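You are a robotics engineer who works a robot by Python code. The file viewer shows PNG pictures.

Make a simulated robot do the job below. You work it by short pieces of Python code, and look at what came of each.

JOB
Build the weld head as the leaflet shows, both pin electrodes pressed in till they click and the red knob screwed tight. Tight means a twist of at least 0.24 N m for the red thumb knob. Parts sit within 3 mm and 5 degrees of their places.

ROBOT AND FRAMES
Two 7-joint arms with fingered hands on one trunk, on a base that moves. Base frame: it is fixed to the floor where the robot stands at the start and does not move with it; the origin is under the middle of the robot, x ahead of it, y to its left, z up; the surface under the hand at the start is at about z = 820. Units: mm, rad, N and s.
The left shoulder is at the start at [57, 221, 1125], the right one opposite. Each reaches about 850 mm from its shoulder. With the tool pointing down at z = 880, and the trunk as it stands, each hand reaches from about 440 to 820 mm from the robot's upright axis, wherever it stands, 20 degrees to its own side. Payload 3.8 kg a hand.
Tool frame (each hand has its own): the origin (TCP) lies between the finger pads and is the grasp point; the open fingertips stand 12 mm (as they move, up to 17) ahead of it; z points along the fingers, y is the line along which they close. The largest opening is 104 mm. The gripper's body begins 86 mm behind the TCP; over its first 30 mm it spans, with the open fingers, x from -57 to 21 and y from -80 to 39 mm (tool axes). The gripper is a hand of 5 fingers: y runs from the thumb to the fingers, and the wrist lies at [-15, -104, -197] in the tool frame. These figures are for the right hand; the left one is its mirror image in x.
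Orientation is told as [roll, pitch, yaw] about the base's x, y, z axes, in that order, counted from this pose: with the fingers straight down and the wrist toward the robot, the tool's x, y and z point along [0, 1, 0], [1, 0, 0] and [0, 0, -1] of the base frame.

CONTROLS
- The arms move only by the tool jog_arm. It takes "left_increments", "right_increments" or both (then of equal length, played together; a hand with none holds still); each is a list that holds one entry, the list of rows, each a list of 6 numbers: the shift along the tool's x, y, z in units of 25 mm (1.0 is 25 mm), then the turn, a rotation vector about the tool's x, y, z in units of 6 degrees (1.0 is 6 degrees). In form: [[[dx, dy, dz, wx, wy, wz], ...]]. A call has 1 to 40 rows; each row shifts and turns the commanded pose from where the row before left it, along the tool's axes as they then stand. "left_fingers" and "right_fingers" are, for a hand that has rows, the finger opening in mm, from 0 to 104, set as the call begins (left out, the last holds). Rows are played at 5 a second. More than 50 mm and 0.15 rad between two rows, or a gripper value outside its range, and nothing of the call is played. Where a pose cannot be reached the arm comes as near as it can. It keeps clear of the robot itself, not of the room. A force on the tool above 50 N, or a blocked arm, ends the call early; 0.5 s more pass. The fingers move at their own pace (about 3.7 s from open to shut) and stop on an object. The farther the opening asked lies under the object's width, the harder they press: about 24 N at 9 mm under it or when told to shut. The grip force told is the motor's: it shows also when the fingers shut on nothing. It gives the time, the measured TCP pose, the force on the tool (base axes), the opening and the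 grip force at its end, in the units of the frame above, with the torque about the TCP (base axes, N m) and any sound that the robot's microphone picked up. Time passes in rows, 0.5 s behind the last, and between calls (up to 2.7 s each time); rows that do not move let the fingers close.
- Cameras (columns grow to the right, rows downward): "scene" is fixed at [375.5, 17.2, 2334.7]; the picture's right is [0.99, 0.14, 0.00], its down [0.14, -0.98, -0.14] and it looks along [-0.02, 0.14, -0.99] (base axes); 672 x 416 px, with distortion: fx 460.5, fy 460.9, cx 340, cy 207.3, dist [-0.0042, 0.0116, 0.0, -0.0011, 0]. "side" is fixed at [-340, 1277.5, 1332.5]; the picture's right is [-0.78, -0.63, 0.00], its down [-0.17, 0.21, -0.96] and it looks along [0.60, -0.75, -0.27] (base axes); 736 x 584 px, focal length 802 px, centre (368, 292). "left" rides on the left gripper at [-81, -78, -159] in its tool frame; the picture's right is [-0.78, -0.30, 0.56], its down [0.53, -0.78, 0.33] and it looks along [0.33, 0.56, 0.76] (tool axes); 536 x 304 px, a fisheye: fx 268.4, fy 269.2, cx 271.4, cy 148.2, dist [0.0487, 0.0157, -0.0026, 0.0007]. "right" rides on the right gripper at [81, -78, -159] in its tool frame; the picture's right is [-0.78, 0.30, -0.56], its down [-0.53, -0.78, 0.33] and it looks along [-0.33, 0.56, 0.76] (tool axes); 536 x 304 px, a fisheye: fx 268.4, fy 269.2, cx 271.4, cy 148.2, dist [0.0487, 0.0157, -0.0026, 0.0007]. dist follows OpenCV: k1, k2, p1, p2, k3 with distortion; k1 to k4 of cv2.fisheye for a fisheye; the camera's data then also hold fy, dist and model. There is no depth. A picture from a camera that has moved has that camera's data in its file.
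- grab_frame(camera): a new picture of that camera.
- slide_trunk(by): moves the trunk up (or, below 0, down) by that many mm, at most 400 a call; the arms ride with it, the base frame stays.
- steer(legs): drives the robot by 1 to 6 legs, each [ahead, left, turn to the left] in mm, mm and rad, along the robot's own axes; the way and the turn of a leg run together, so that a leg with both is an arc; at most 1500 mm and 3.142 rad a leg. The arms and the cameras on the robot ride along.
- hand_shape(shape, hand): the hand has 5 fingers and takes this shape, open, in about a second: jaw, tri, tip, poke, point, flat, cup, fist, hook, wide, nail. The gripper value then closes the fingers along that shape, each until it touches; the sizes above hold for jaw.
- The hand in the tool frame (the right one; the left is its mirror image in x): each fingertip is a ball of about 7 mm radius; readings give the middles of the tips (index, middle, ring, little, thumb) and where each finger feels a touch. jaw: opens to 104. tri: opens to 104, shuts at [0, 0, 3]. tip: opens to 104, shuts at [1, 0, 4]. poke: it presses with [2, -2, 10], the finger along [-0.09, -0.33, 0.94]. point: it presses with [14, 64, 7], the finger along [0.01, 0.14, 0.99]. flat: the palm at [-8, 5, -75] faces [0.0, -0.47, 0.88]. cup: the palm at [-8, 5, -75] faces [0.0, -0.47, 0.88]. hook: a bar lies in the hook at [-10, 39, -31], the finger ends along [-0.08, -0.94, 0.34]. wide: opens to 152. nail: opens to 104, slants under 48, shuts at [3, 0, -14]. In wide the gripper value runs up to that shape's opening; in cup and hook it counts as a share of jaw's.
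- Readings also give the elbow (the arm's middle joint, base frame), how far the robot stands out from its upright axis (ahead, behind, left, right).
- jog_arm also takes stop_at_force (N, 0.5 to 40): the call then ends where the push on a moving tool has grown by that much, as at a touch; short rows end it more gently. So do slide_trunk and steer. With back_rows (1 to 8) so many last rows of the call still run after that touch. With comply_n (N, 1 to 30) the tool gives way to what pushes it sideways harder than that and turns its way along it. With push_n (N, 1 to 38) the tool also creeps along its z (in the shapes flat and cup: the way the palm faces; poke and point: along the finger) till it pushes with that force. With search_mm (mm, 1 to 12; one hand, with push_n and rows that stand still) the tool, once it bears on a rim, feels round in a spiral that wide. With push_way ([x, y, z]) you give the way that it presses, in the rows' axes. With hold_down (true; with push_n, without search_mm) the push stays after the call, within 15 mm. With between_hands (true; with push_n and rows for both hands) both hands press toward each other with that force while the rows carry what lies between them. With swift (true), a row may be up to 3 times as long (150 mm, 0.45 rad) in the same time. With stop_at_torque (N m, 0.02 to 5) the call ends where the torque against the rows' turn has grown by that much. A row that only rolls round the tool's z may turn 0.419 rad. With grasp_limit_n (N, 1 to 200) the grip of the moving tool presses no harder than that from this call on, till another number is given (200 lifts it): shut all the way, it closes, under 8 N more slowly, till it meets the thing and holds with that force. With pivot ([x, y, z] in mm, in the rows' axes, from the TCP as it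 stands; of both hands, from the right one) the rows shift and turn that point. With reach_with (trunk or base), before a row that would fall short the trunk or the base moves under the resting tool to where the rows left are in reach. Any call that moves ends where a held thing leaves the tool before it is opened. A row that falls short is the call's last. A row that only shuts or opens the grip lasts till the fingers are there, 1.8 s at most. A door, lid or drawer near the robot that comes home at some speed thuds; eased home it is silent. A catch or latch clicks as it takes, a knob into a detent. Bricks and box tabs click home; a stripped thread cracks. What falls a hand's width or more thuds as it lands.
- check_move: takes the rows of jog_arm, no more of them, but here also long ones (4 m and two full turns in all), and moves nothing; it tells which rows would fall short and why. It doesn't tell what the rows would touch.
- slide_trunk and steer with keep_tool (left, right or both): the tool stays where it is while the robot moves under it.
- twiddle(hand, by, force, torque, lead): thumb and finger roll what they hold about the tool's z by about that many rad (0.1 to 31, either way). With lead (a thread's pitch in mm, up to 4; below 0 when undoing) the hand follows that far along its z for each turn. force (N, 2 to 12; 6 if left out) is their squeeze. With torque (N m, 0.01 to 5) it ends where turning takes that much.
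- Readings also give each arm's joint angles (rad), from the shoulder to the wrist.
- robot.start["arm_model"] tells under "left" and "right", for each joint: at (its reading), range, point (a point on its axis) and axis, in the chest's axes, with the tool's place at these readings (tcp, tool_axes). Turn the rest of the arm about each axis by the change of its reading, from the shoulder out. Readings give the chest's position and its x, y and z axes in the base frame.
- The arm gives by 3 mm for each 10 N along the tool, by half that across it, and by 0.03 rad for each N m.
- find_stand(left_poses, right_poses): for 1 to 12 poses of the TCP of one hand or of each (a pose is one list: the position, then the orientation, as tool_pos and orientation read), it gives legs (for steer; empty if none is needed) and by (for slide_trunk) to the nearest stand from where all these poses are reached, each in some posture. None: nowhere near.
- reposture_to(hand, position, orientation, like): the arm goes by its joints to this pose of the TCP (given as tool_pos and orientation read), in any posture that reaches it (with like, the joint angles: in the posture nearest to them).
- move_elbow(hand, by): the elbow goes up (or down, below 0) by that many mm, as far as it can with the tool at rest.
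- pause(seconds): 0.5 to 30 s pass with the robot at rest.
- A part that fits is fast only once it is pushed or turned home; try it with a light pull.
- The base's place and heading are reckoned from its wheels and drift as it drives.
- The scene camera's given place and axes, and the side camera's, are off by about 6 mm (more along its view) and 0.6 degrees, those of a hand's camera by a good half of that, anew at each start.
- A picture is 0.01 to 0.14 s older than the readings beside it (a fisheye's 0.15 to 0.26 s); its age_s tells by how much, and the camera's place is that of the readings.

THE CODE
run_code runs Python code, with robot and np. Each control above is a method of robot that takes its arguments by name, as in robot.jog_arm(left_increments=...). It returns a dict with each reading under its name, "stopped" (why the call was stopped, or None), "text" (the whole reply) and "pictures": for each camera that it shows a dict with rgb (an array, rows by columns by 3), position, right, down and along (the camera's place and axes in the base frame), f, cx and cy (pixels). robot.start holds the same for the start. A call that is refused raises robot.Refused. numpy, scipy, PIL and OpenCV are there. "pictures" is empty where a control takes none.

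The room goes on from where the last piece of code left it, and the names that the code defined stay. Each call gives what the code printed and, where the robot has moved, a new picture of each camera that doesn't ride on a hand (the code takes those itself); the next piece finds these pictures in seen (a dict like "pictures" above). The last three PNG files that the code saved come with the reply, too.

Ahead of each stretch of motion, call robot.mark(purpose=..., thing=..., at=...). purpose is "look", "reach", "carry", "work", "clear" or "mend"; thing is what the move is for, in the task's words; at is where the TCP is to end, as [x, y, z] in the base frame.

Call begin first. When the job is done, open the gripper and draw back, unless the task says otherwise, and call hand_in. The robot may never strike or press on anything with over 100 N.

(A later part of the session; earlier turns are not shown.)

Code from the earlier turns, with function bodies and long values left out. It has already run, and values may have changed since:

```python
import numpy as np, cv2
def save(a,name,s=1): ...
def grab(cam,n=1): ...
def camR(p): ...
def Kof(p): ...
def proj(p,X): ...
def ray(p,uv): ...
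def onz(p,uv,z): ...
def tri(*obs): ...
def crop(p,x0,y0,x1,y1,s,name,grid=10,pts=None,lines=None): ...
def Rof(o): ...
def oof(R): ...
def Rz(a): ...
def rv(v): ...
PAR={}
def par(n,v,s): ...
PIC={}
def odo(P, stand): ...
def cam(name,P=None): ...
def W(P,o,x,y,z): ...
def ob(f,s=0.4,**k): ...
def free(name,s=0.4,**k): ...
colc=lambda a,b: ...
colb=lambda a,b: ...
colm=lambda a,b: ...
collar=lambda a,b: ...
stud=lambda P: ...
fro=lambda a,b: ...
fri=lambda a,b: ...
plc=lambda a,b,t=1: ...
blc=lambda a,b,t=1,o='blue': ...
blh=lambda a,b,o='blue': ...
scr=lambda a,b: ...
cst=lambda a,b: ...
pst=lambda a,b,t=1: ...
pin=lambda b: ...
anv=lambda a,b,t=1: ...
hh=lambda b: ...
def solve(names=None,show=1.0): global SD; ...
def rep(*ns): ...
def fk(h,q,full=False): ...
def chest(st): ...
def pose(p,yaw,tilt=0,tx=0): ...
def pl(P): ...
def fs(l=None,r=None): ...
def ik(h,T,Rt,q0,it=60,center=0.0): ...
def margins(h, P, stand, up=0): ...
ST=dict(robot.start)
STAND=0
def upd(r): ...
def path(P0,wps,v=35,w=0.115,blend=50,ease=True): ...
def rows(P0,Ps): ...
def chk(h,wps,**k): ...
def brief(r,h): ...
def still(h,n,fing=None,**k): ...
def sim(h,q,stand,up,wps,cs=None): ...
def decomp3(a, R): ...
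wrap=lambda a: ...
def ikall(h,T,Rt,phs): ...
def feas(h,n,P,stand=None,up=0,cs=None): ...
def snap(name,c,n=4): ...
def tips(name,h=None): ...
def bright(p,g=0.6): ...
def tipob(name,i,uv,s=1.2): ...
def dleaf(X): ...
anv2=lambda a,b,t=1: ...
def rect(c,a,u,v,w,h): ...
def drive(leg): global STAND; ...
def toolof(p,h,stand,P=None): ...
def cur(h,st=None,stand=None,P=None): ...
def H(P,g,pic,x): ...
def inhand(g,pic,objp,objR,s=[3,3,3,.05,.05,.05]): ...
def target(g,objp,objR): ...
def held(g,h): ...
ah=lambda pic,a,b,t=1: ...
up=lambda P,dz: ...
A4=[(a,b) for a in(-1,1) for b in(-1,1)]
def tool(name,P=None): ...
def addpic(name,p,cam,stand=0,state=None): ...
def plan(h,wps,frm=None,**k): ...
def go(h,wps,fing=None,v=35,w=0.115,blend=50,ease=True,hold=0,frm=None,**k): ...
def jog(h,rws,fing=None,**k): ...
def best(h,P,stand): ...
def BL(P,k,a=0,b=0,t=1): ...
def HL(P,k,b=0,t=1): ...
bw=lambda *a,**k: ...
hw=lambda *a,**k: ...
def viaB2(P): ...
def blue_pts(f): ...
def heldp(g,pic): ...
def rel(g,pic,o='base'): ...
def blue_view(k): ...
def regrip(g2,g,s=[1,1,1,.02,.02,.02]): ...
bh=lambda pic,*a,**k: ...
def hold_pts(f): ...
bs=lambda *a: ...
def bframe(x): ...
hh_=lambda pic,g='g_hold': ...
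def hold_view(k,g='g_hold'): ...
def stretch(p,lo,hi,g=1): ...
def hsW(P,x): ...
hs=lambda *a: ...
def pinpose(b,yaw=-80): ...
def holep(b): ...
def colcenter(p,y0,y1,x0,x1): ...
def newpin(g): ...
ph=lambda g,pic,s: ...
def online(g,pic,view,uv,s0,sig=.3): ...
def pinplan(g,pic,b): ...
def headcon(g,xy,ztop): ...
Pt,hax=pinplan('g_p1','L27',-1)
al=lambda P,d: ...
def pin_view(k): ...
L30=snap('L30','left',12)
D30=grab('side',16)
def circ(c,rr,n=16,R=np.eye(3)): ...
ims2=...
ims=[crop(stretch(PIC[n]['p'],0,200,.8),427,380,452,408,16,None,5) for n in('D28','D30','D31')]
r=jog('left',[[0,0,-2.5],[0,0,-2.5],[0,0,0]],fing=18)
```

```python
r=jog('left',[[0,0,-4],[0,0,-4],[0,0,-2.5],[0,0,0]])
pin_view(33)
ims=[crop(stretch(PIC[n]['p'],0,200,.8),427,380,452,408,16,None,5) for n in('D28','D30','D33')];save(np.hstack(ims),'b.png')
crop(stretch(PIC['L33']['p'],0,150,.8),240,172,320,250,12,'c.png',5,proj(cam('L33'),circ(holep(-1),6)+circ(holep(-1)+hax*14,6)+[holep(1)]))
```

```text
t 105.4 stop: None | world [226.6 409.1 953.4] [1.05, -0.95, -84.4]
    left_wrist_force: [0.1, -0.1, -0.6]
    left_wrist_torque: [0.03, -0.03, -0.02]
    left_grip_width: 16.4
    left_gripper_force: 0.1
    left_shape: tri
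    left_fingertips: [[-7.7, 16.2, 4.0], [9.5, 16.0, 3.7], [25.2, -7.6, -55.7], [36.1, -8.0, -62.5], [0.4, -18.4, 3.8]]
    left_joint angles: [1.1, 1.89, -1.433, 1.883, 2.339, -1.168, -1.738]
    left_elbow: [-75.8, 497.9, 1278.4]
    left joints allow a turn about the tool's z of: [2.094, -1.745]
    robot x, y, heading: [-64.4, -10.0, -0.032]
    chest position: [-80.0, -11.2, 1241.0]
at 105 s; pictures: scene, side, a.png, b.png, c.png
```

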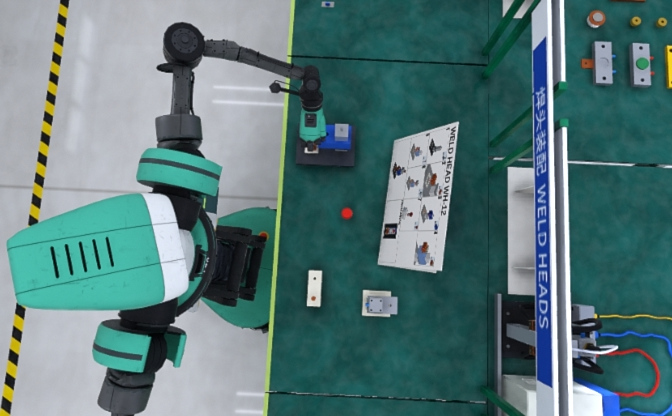

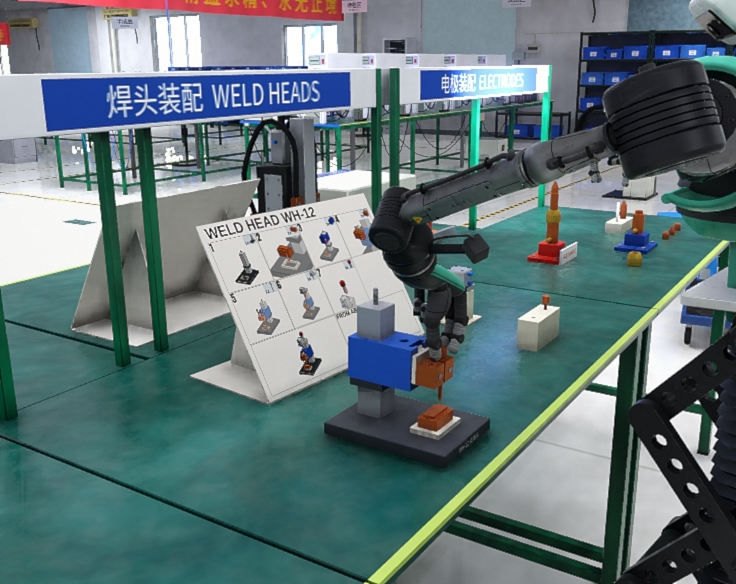

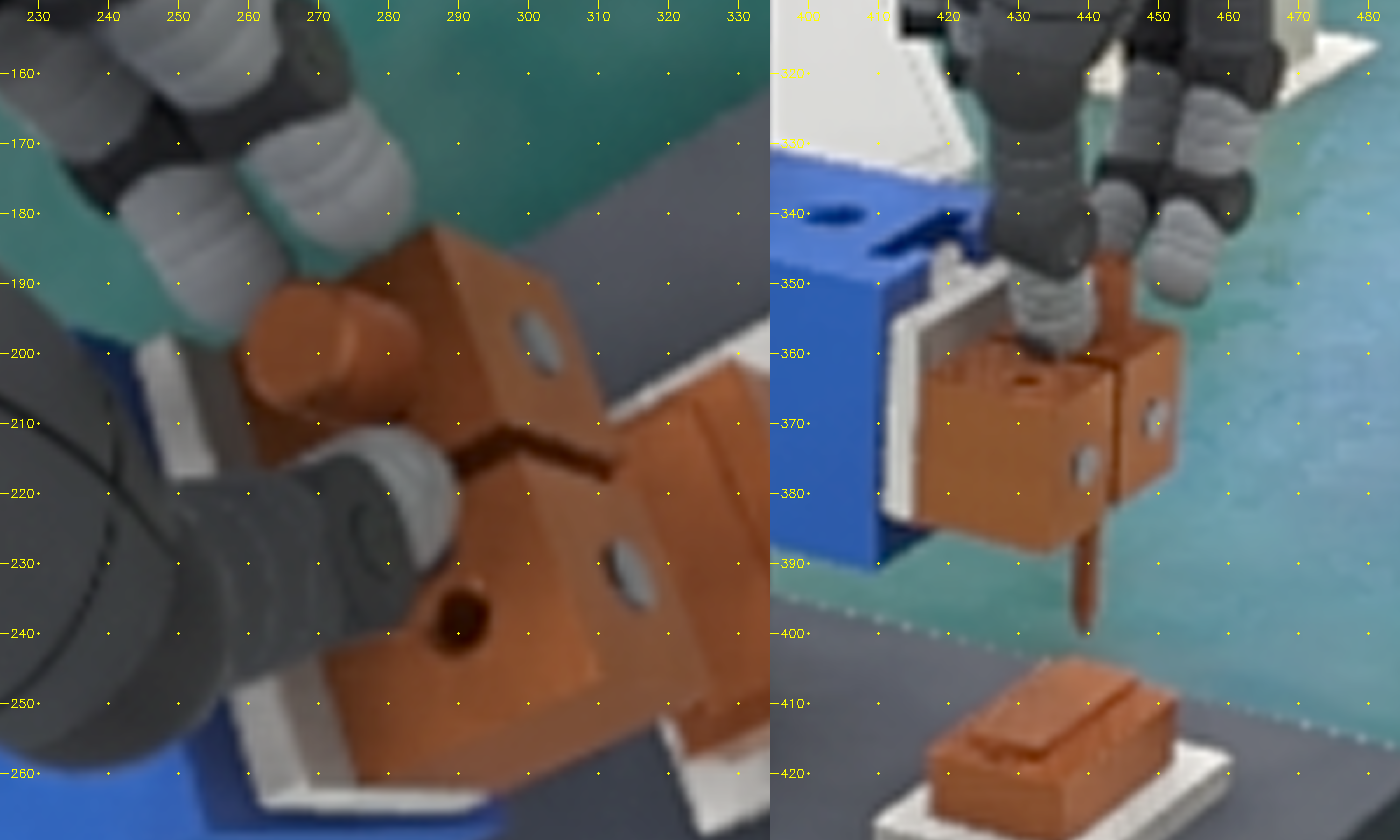

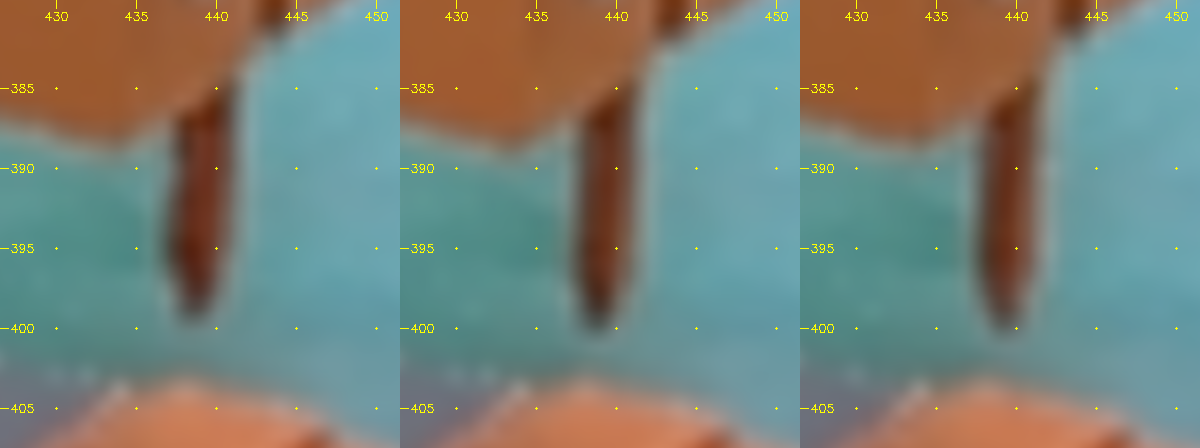

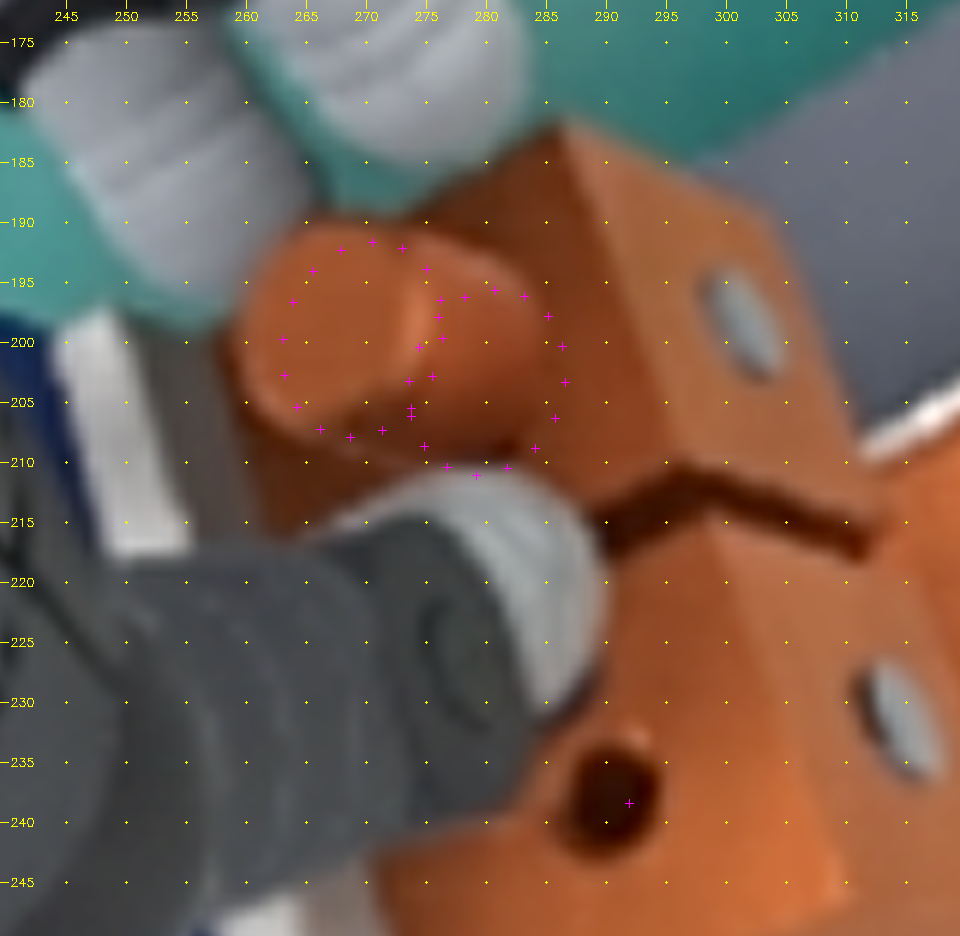

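```python
r=jog('left',[[0,-1.5,-2.7],[0,0,0],[0,0,0]],fing=0)
pin_view(34)
r=still('left',6,push_n=22)
print('depth',(Pt[0]-cur('left')[0])@hax); print([k for k in r if k not in robot.start])
import shutil; shutil.copy('a.png','c.png')
pin_view(35)
ims=[crop(stretch(PIC[n]['p'],0,200,.8),427,380,452,408,16,None,5) for n in('D33','D34','D35')];save(np.hstack(ims),'b.png')
```

```text
t 106.5 stop: None | world [225.6 411.1 955.2] [1.23, -1.05, -84.43]
    left_wrist_force: [2.6, -1.2, -0.7]
    left_mean force: [0.51, -0.48, 0.26]
    left_wrist_torque: [-0.08, -0.05, 0.03]
    left_grip_width: 4.5
    left_gripper_force: 23.7
    left_shape: tri
    left_fingertips: [[-10.5, 8.8, 3.5], [6.7, 11.2, 4.2], [24.0, -7.0, -59.1], [36.5, -7.4, -64.8], [-0.9, -9.1, 2.5]]
    left_touch: [[-5.3, 6.2, 3.3], [3.4, 8.8, 7.7], -, -, [0.2, -4.2, 3.5]]
    left_joint angles: [1.1, 1.892, -1.431, 1.88, 2.34, -1.173, -1.742]
    left_elbow: [-75.8, 497.9, 1278.4]
    left joints allow a turn about the tool's z of: [1.92, -1.745]
    robot x, y, heading: [-64.3, -10.0, -0.032]
    chest position: [-79.9, -11.2, 1241.0]
t 108.0 stop: None | world [227.4 417.1 948.1] [1.43, -0.85, -83.91]
    left_wrist_force: [0.0, 15.6, 23.6]
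    left_mean force: [-1.0, 9.9, 14.34]
    left_wrist_torque: [-0.07, 0.05, 0.08]
    left_grip_width: 3.5
    left_gripper_force: 23.8
    left_shape: tri
    left_fingertips: [[-10.3, 1.6, 0.2], [8.5, 3.2, -0.2], [25.6, -3.9, -65.0], [36.6, -4.8, -70.6], [-1.3, -2.8, -0.1]]
    left_touch: [[-7.3, 3.6, 1.4], [5.2, 8.7, -0.8], -, -, [-2.4, 2.5, 0.8]]
    left_joint angles: [1.094, 1.881, -1.442, 1.857, 2.34, -1.159, -1.756]
    left_elbow: [-76.4, 500.1, 1275.5]
    left joints allow a turn about the tool's z of: [1.92, -1.92]
    robot x, y, heading: [-64.3, -9.9, -0.032]
    chest position: [-81.9, -10.7, 1243.0]
    heard: snap
depth 69.10160342493047
['left_mean force', 'left_touch', 'right_mean force', "left joints allow a turn about the tool's z of", 'heard']
at 108 s; pictures: scene, side, c.png, a.png, b.png
```

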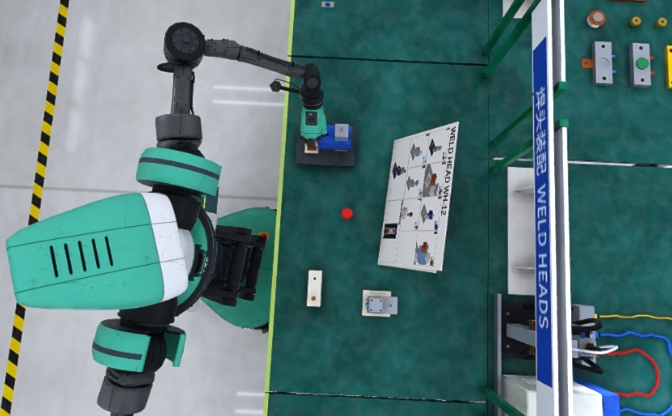

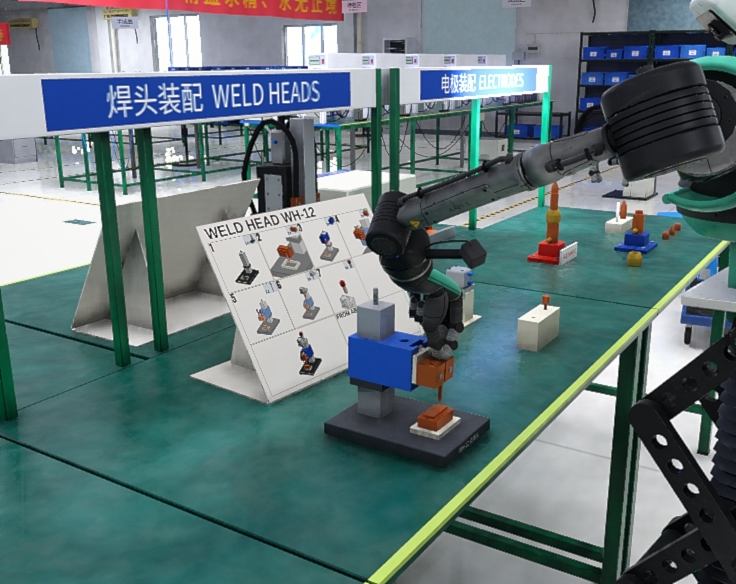

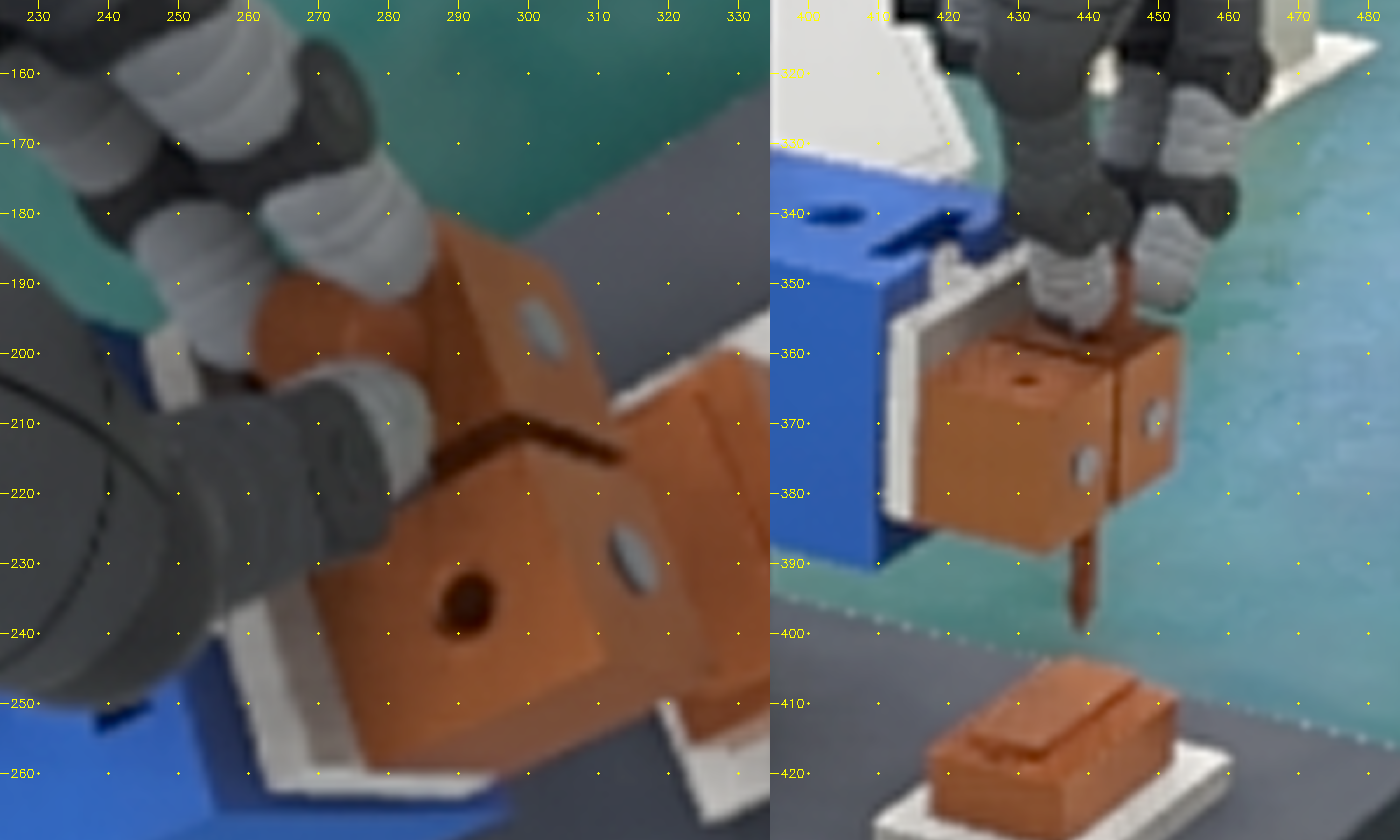

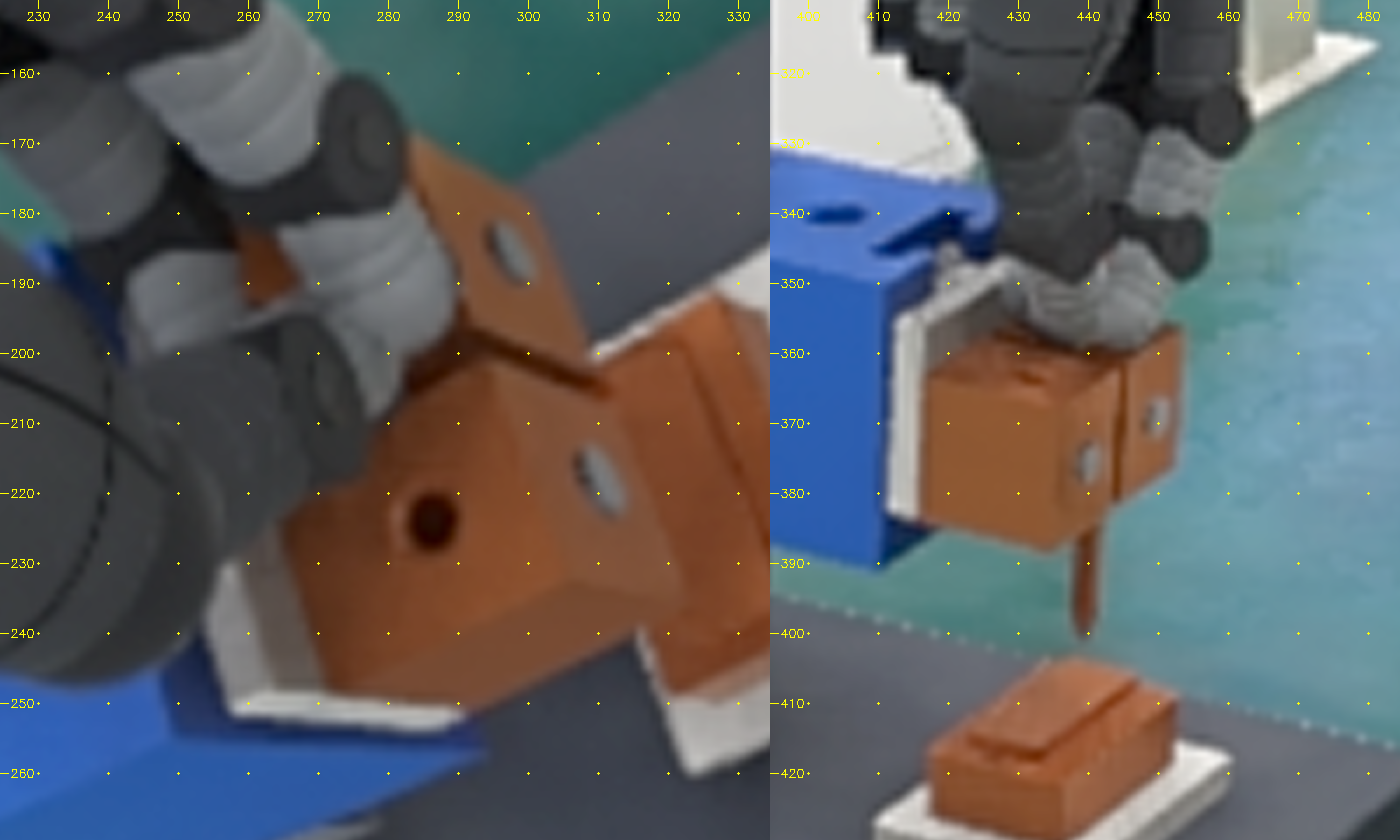

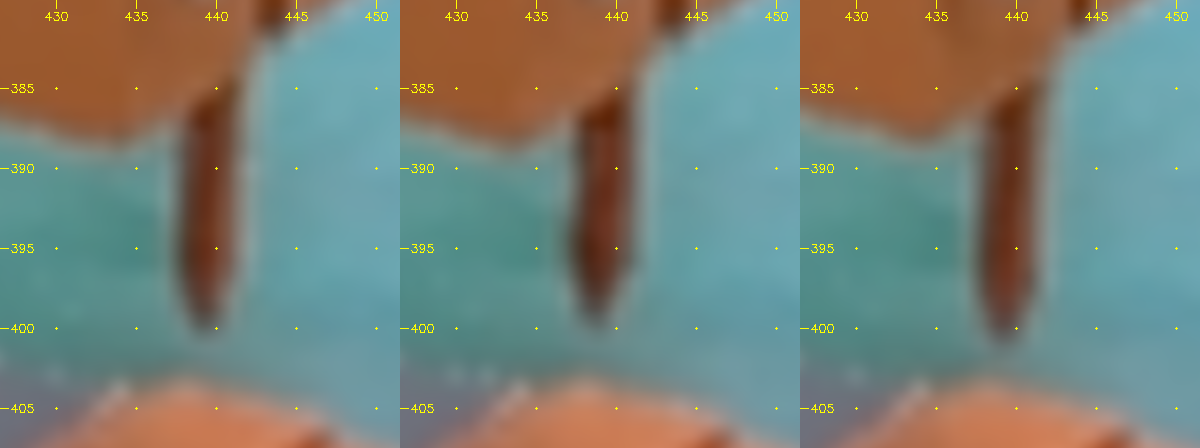

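```python
robot.mark(purpose='clear',thing='first pin electrode',at=[222,428,985])
r=jog('left',[[0,-5,-5],[-.5,-6,-5],[-1,-6,-6],[-1,-1,-10],[-1,0,-14],[-1,0,-10],[0,0,0]],fing=3,grasp_limit_n=16)
pin_view(36)
ims=[crop(stretch(PIC[n]['p'],0,200,.8),427,380,452,408,16,None,5) for n in('D33','D35','D36')];save(np.hstack(ims),'b.png')
crop(stretch(PIC['L36']['p'],0,190,.8),255,150,345,250,10,'c.png',5,proj(cam('L36'),circ(holep(-1),6)+circ(holep(-1)+hax*14,6)+[holep(1)]+hold_pts(hs)))
```

```text
t 109.9 stop: None | world [223.9 430.3 985.1] [1.37, -0.64, -84.08]
    left_wrist_force: [11.5, -0.9, -9.2]
    left_wrist_torque: [0.15, -0.04, 0.21]
    left_grip_width: 4.0
    left_gripper_force: 0.0
    left_shape: tri
    left_fingertips: [[-9.0, 8.7, 4.0], [9.7, 13.9, 5.5], [25.3, -7.7, -55.1], [35.8, -7.5, -62.1], [0.5, -9.9, 3.5]]
    left_touch: [[-6.9, 16.5, 5.5], [6.1, 18.7, 7.2], -, -, -]
    left_joint angles: [1.117, 1.943, -1.374, 1.864, 2.358, -1.258, -1.737]
    left_elbow: [-90.1, 495.5, 1282.3]
    left joints allow a turn about the tool's z of: [1.571, -1.571]
    robot x, y, heading: [-64.3, -10.0, -0.032]
    chest position: [-78.2, -9.5, 1242.4]
    heard: pop
at 110 s; pictures: scene, side, a.png, b.png, c.png
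```

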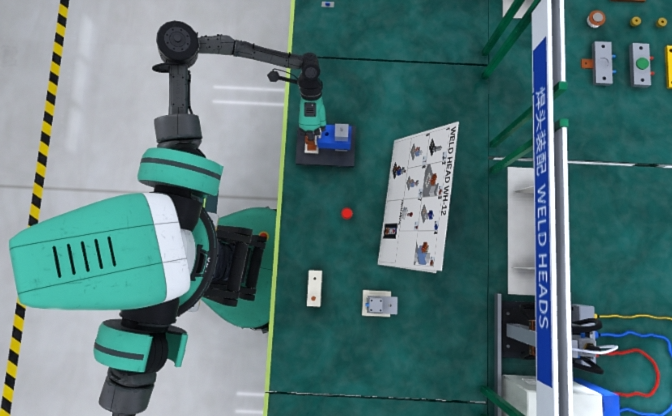

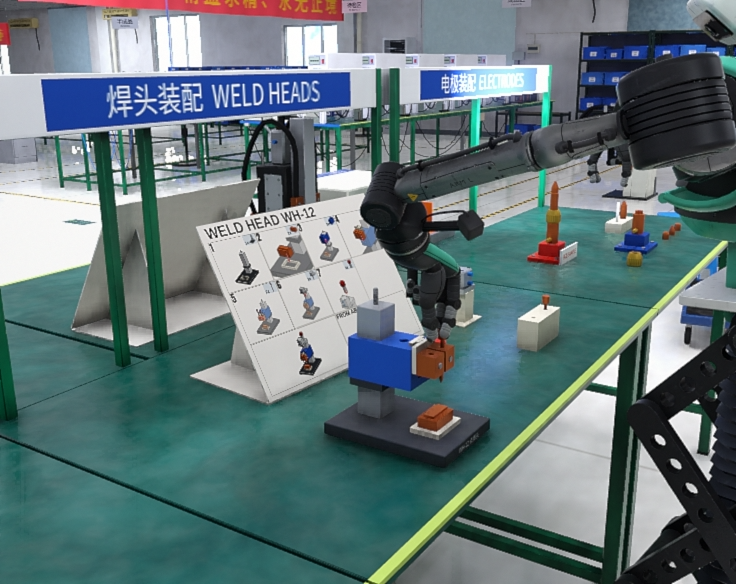

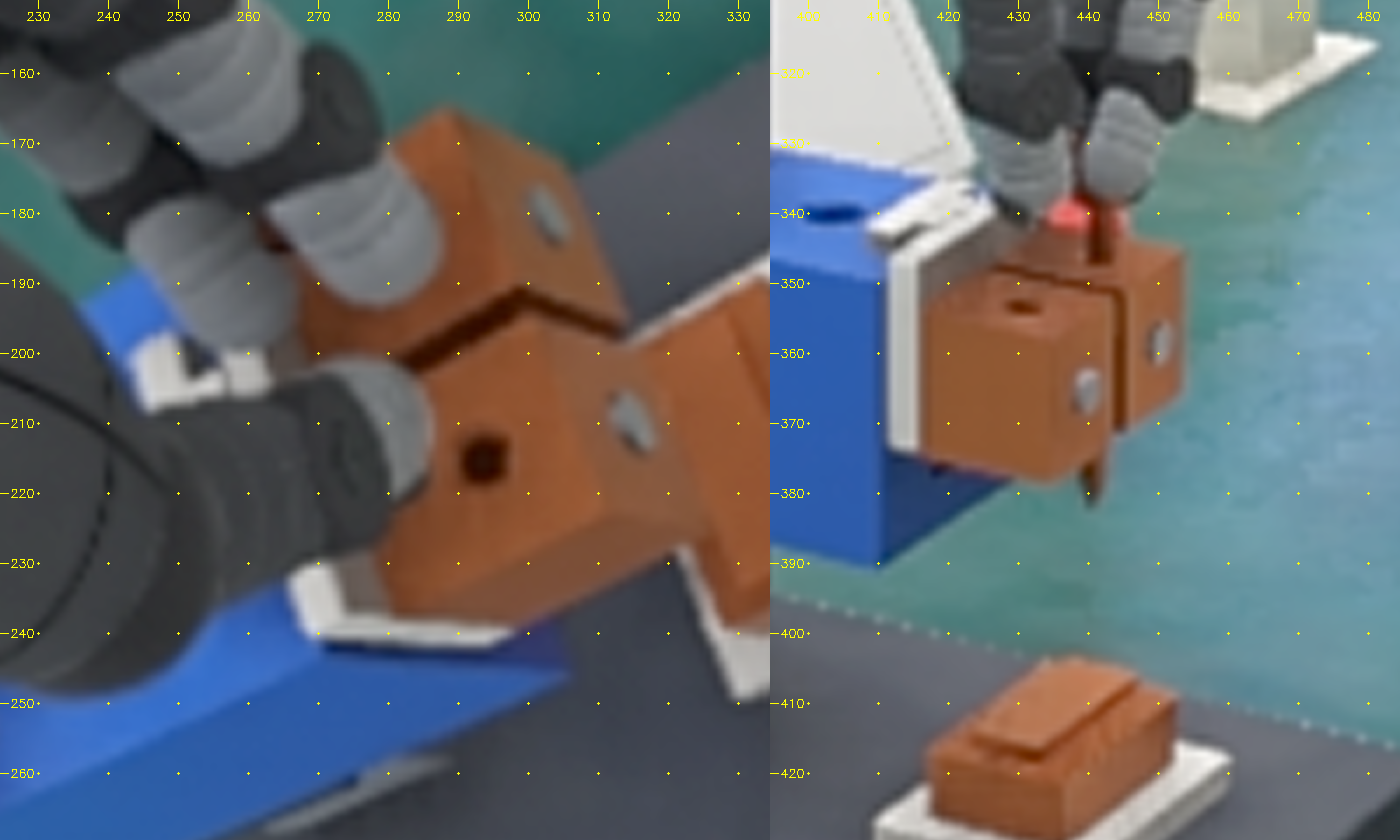

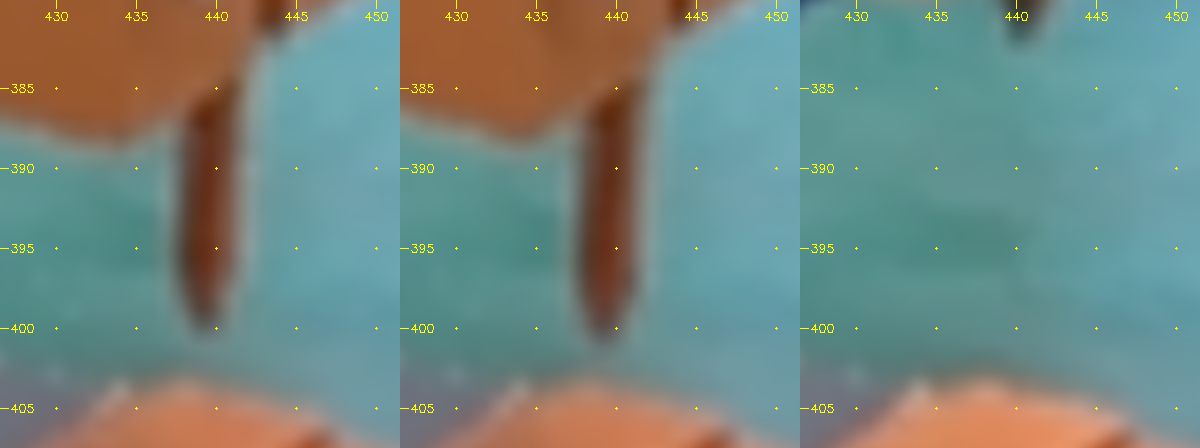

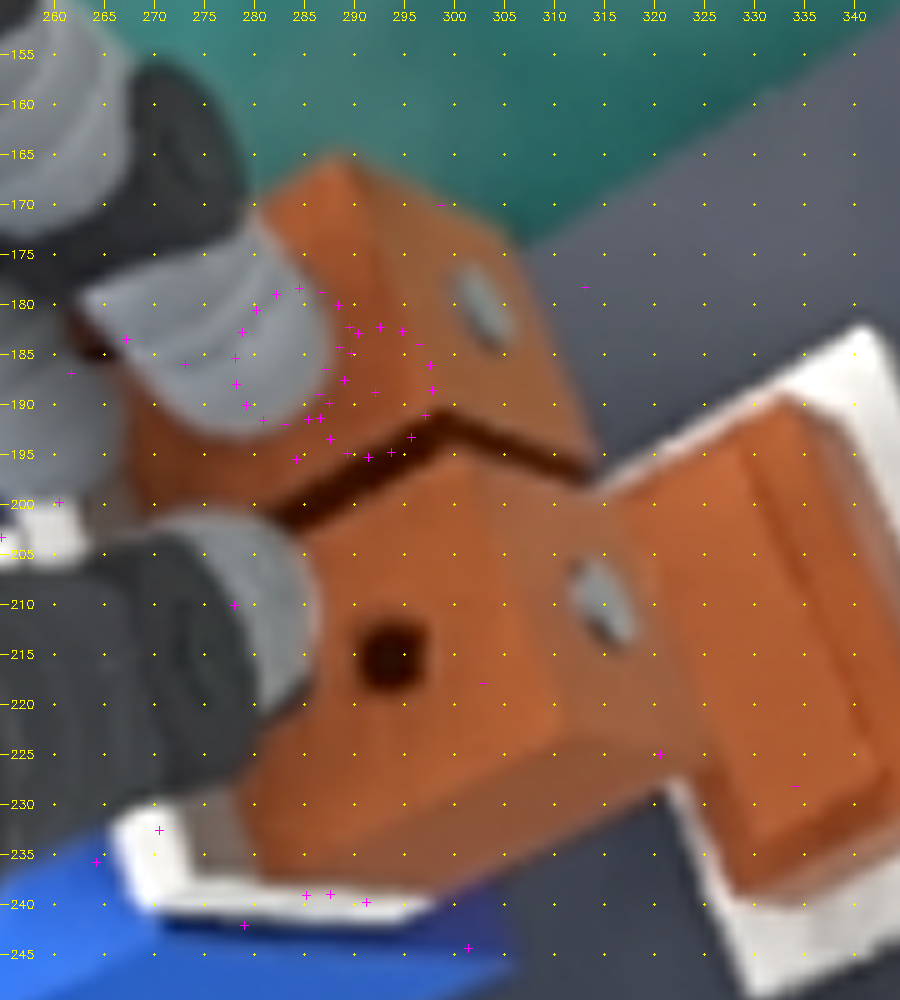

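```python
L37=snap('L37','left',12);D37=grab('side',16);addpic('D37',D37,'side',STAND,dict(ST));S37=grab('scene',12);addpic('S37',S37,'scene',STAND,dict(ST))
p,R=tool('L37');print(p,R.T@(holep(-1)+[0,0,38]-p))
T=[p+R@np.array(t) for t in ([-6.9,16.5,5.5],[6.1,18.7,7.2])]
crop(stretch(D37,0,200,.7),400,300,475,395,11,'a.png',5,proj(cam('D37'),T+list(tips('L37'))))
crop(stretch(L37,0,170,.7),225,140,335,250,9,'b.png',5,proj(cam('L37'),T+list(tips('L37'))))
crop(stretch(S37,0,200,.7),290,105,355,165,12,'c.png',5,proj(cam('S37'),T))
```

```text
[223.9 430.3 985.1] [ 0.5 20.4  7.4]
at 110 s; pictures: a.png, b.png, c.png
```

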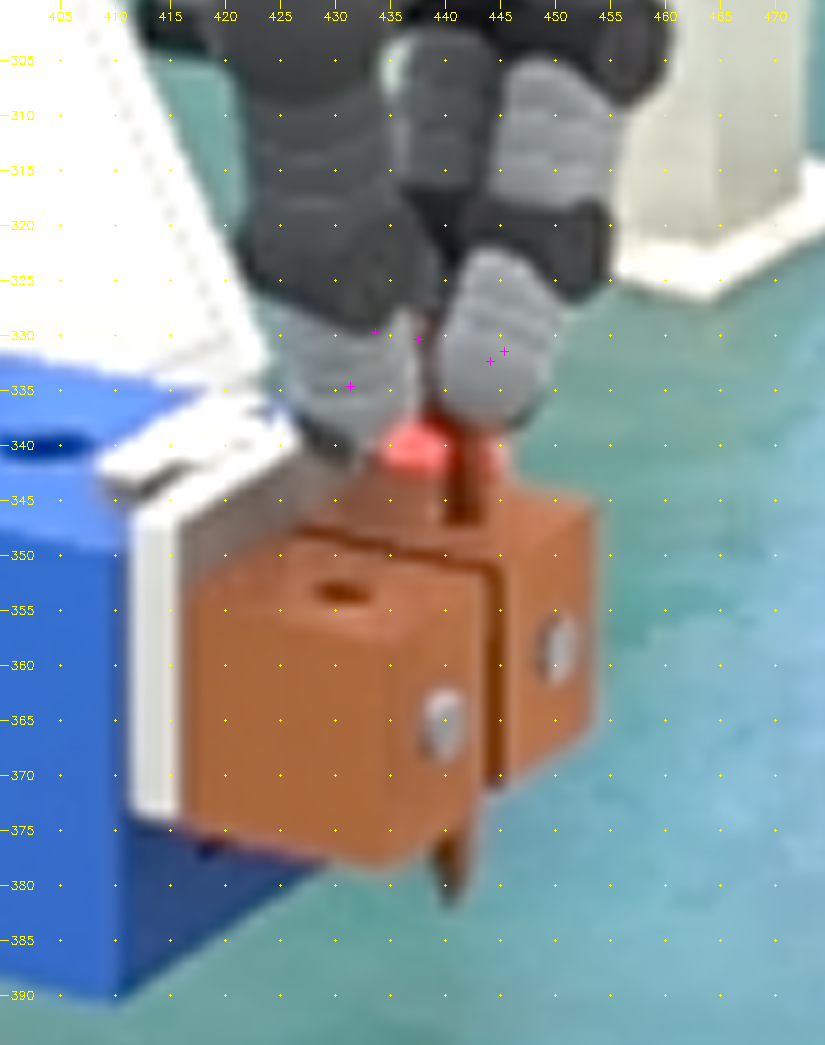

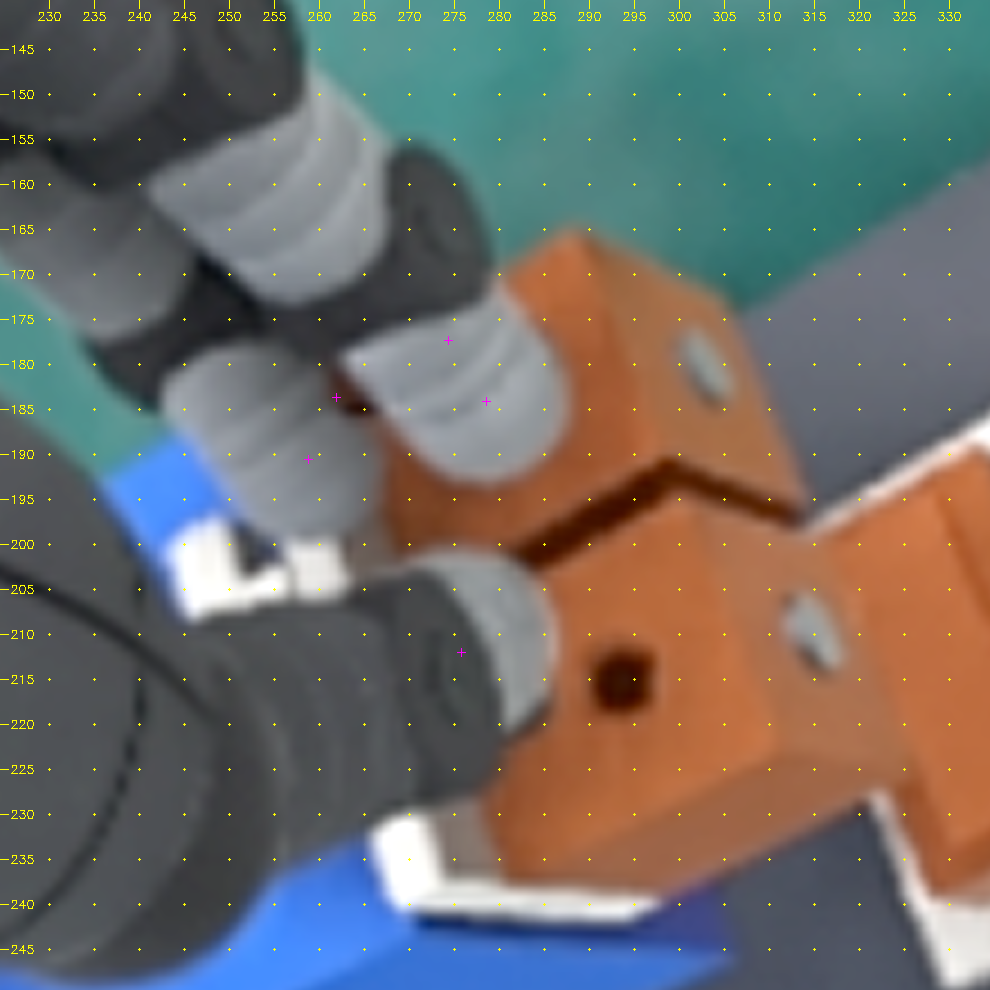

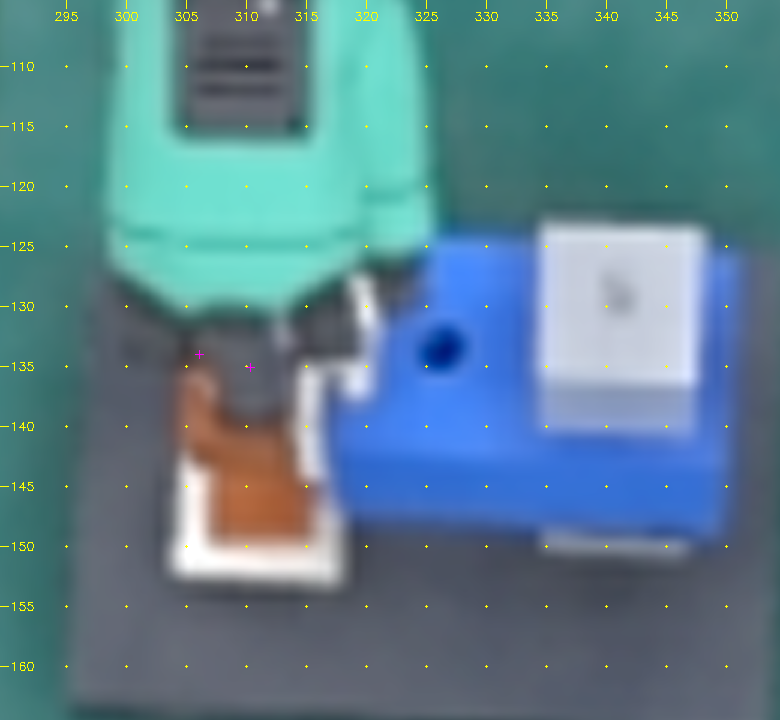

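```python
robot.mark(purpose='mend',thing='electrode holder and first pin electrode',at=[226,431,959])
r=jog('left',[[1,0,2],[1,0,3],[.6,0,4],[0,0,4],[0,0,4],[0,-.5,4],[0,-.5,4],[0,-.5,3],[0,0,0],[0,0,0]],stop_at_force=18)
def pin_view(k):
    L=snap('L%d'%k,'left',8);D=grab('side',12);addpic('D%d'%k,D,'side',STAND,dict(ST))
    X=[hs(n,b,t)(PAR) for n,t in(('hole',1),('cf',1),('cf',0)) for b in(-1,1)]+[holep(b)-hax*66 for b in(-1,1)]
    a=crop(bright(L,.7),225,150,335,270,7,None,10,proj(cam('L%d'%k),X[:6]));b=crop(bright(D,.7),395,310,485,430,7,None,10,proj(cam('D%d'%k),X));save(np.hstack([a,b]),'a.png')
pin_view(38)
```

```text
t 112.0 stop: None | world [222.1 430.7 960.8] [0.99, -0.96, -84.42]
    left_wrist_force: [0.1, 0.3, 0.5]
    left_mean force: [0.34, -0.16, 0.13]
    left_wrist_torque: [0.04, -0.04, 0.0]
    left_grip_width: 3.5
    left_gripper_force: 0.0
    left_shape: tri
    left_fingertips: [[-9.1, 7.7, 4.1], [8.9, 8.8, 4.2], [25.3, -7.7, -55.1], [35.8, -7.5, -62.1], [0.5, -9.9, 3.5]]
    left_joint angles: [1.098, 1.906, -1.421, 1.831, 2.36, -1.223, -1.782]
    left_elbow: [-83.9, 497.2, 1278.5]
    left joints allow a turn about the tool's z of: [1.92, -1.92]
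    robot x, y, heading: [-64.3, -10.0, -0.032]
    chest position: [-78.9, -10.8, 1241.1]
at 112 s; pictures: scene, side, a.png
```

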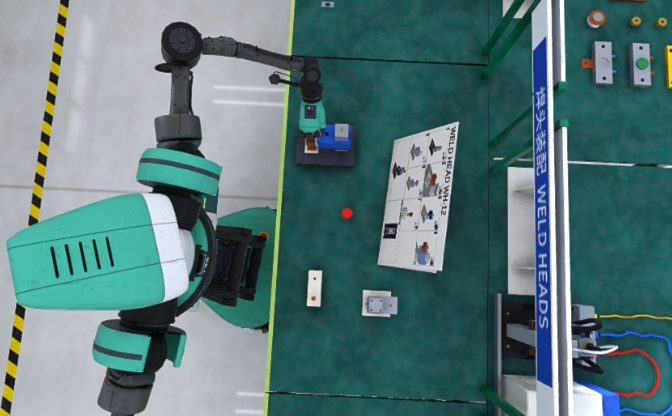

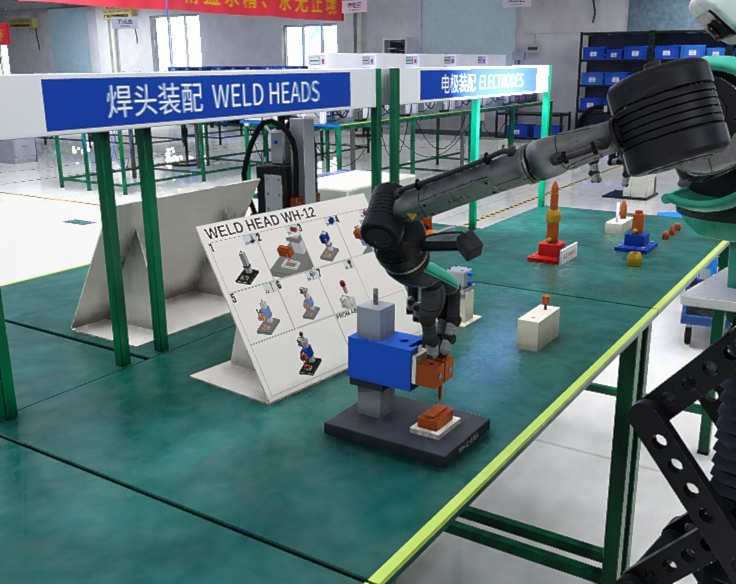

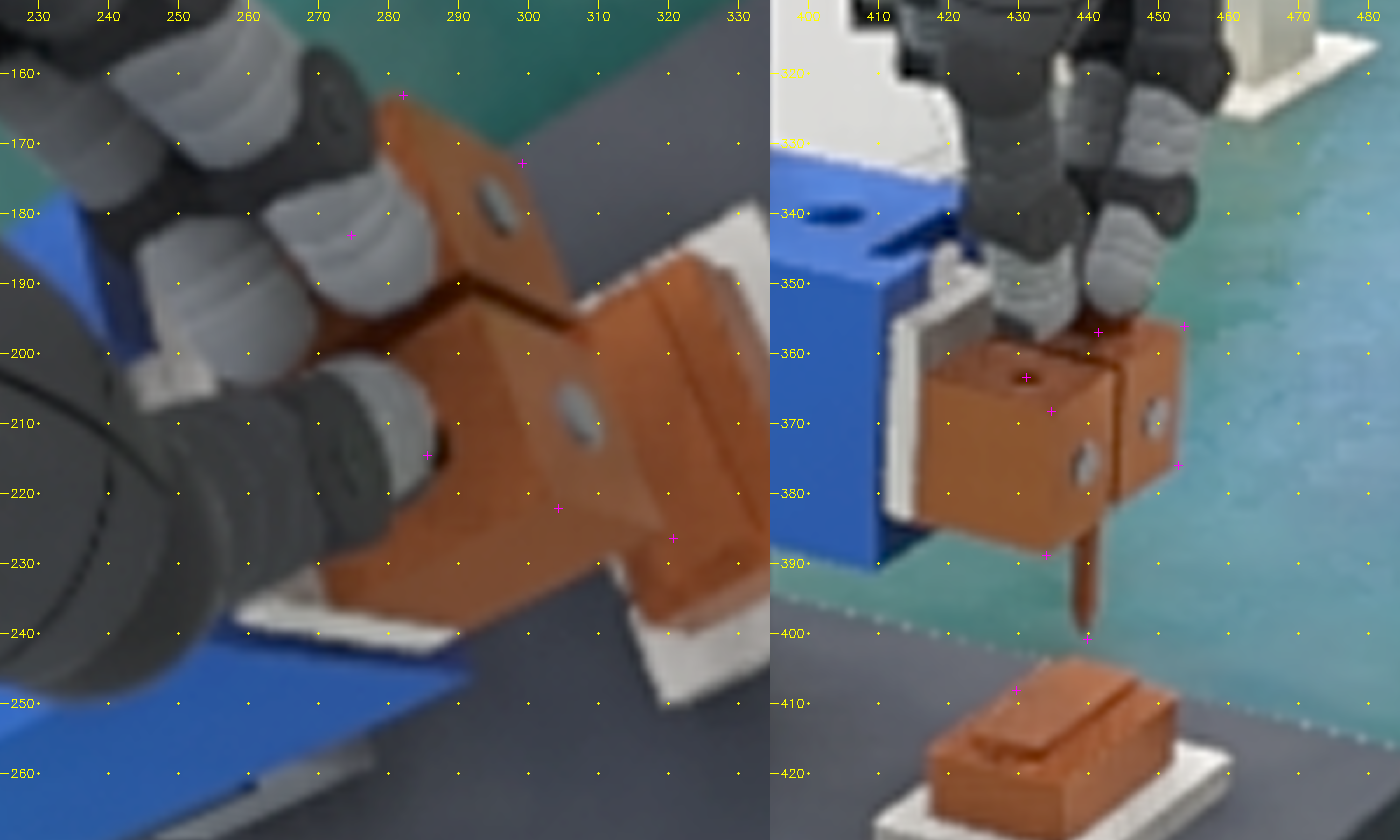

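```python
Pp=pinpose(-1);Pp=(Pp[0]+.6*Pp[1][:,1],Pp[1]);print(Pp[0])
p,R=cur('left')
wl=[(p+[0,10,45],R),pose([240,300,1010],-82),pose(Pp[0]+[-3,25,70],-80),up(Pp,30)]
chk('left',wl+[Pp,up(Pp,95)],v=38,blend=30)
robot.mark(purpose='reach',thing='second pin electrode',at=Pp[0].tolist())
r=go('left',wl,v=38,blend=30,fing=25,hold=2)
L39=snap('L39','left',8);D39=grab('side',12);addpic('D39',D39,'side',STAND,dict(ST))
X=[pst(a,b,t)(PAR) for a,b in A4 for t in(0,1)]+[pin(-1)(PAR)]+list(tips('L39'))
crop(bright(L39,.8),225,140,375,304,6,'a.png',10,proj(cam('L39'),X))
crop(bright(D39,.7),395,330,465,410,12,'b.png',5,proj(cam('D39'),hold_pts(hs)+blue_pts(bs)))
```

```text
[309.2 -72.1 900.6]
21 rows: every row is in reach
left fingertips at the last pose, as now bent (base frame): [[304.0, -81.0, 994.0], [321.0, -79.0, 994.0], [335.0, -60.0, 1053.0], [346.0, -57.0, 1060.0], [310.0, -62.0, 995.0]]
t 116.1 stop: None | world [310.7 -72.3 931.4] [-0.14, -0.08, -80.13]
    left_wrist_force: [-0.3, 0.9, 0.4]
    left_mean force: [0.1, -0.49, -0.41]
    left_wrist_torque: [0.04, -0.03, 0.01]
    left_grip_width: 24.8
    left_gripper_force: 0.1
    left_shape: tri
    left_fingertips: [[-9.0, 19.7, 3.4], [8.1, 20.1, 4.2], [25.3, -7.7, -55.1], [35.8, -7.5, -62.1], [0.2, -21.5, 3.1]]
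    left_joint angles: [1.136, 0.606, -1.375, 1.939, 1.225, -0.979, -0.096]
    left_elbow: [198.3, 345.5, 1122.2]
    left joints allow a turn about the tool's z of: [2.967, -1.745]
    robot x, y, heading: [-64.3, -10.0, -0.032]
    chest position: [-78.8, -10.9, 1240.7]
at 116 s; pictures: scene, side, a.png, b.png
```

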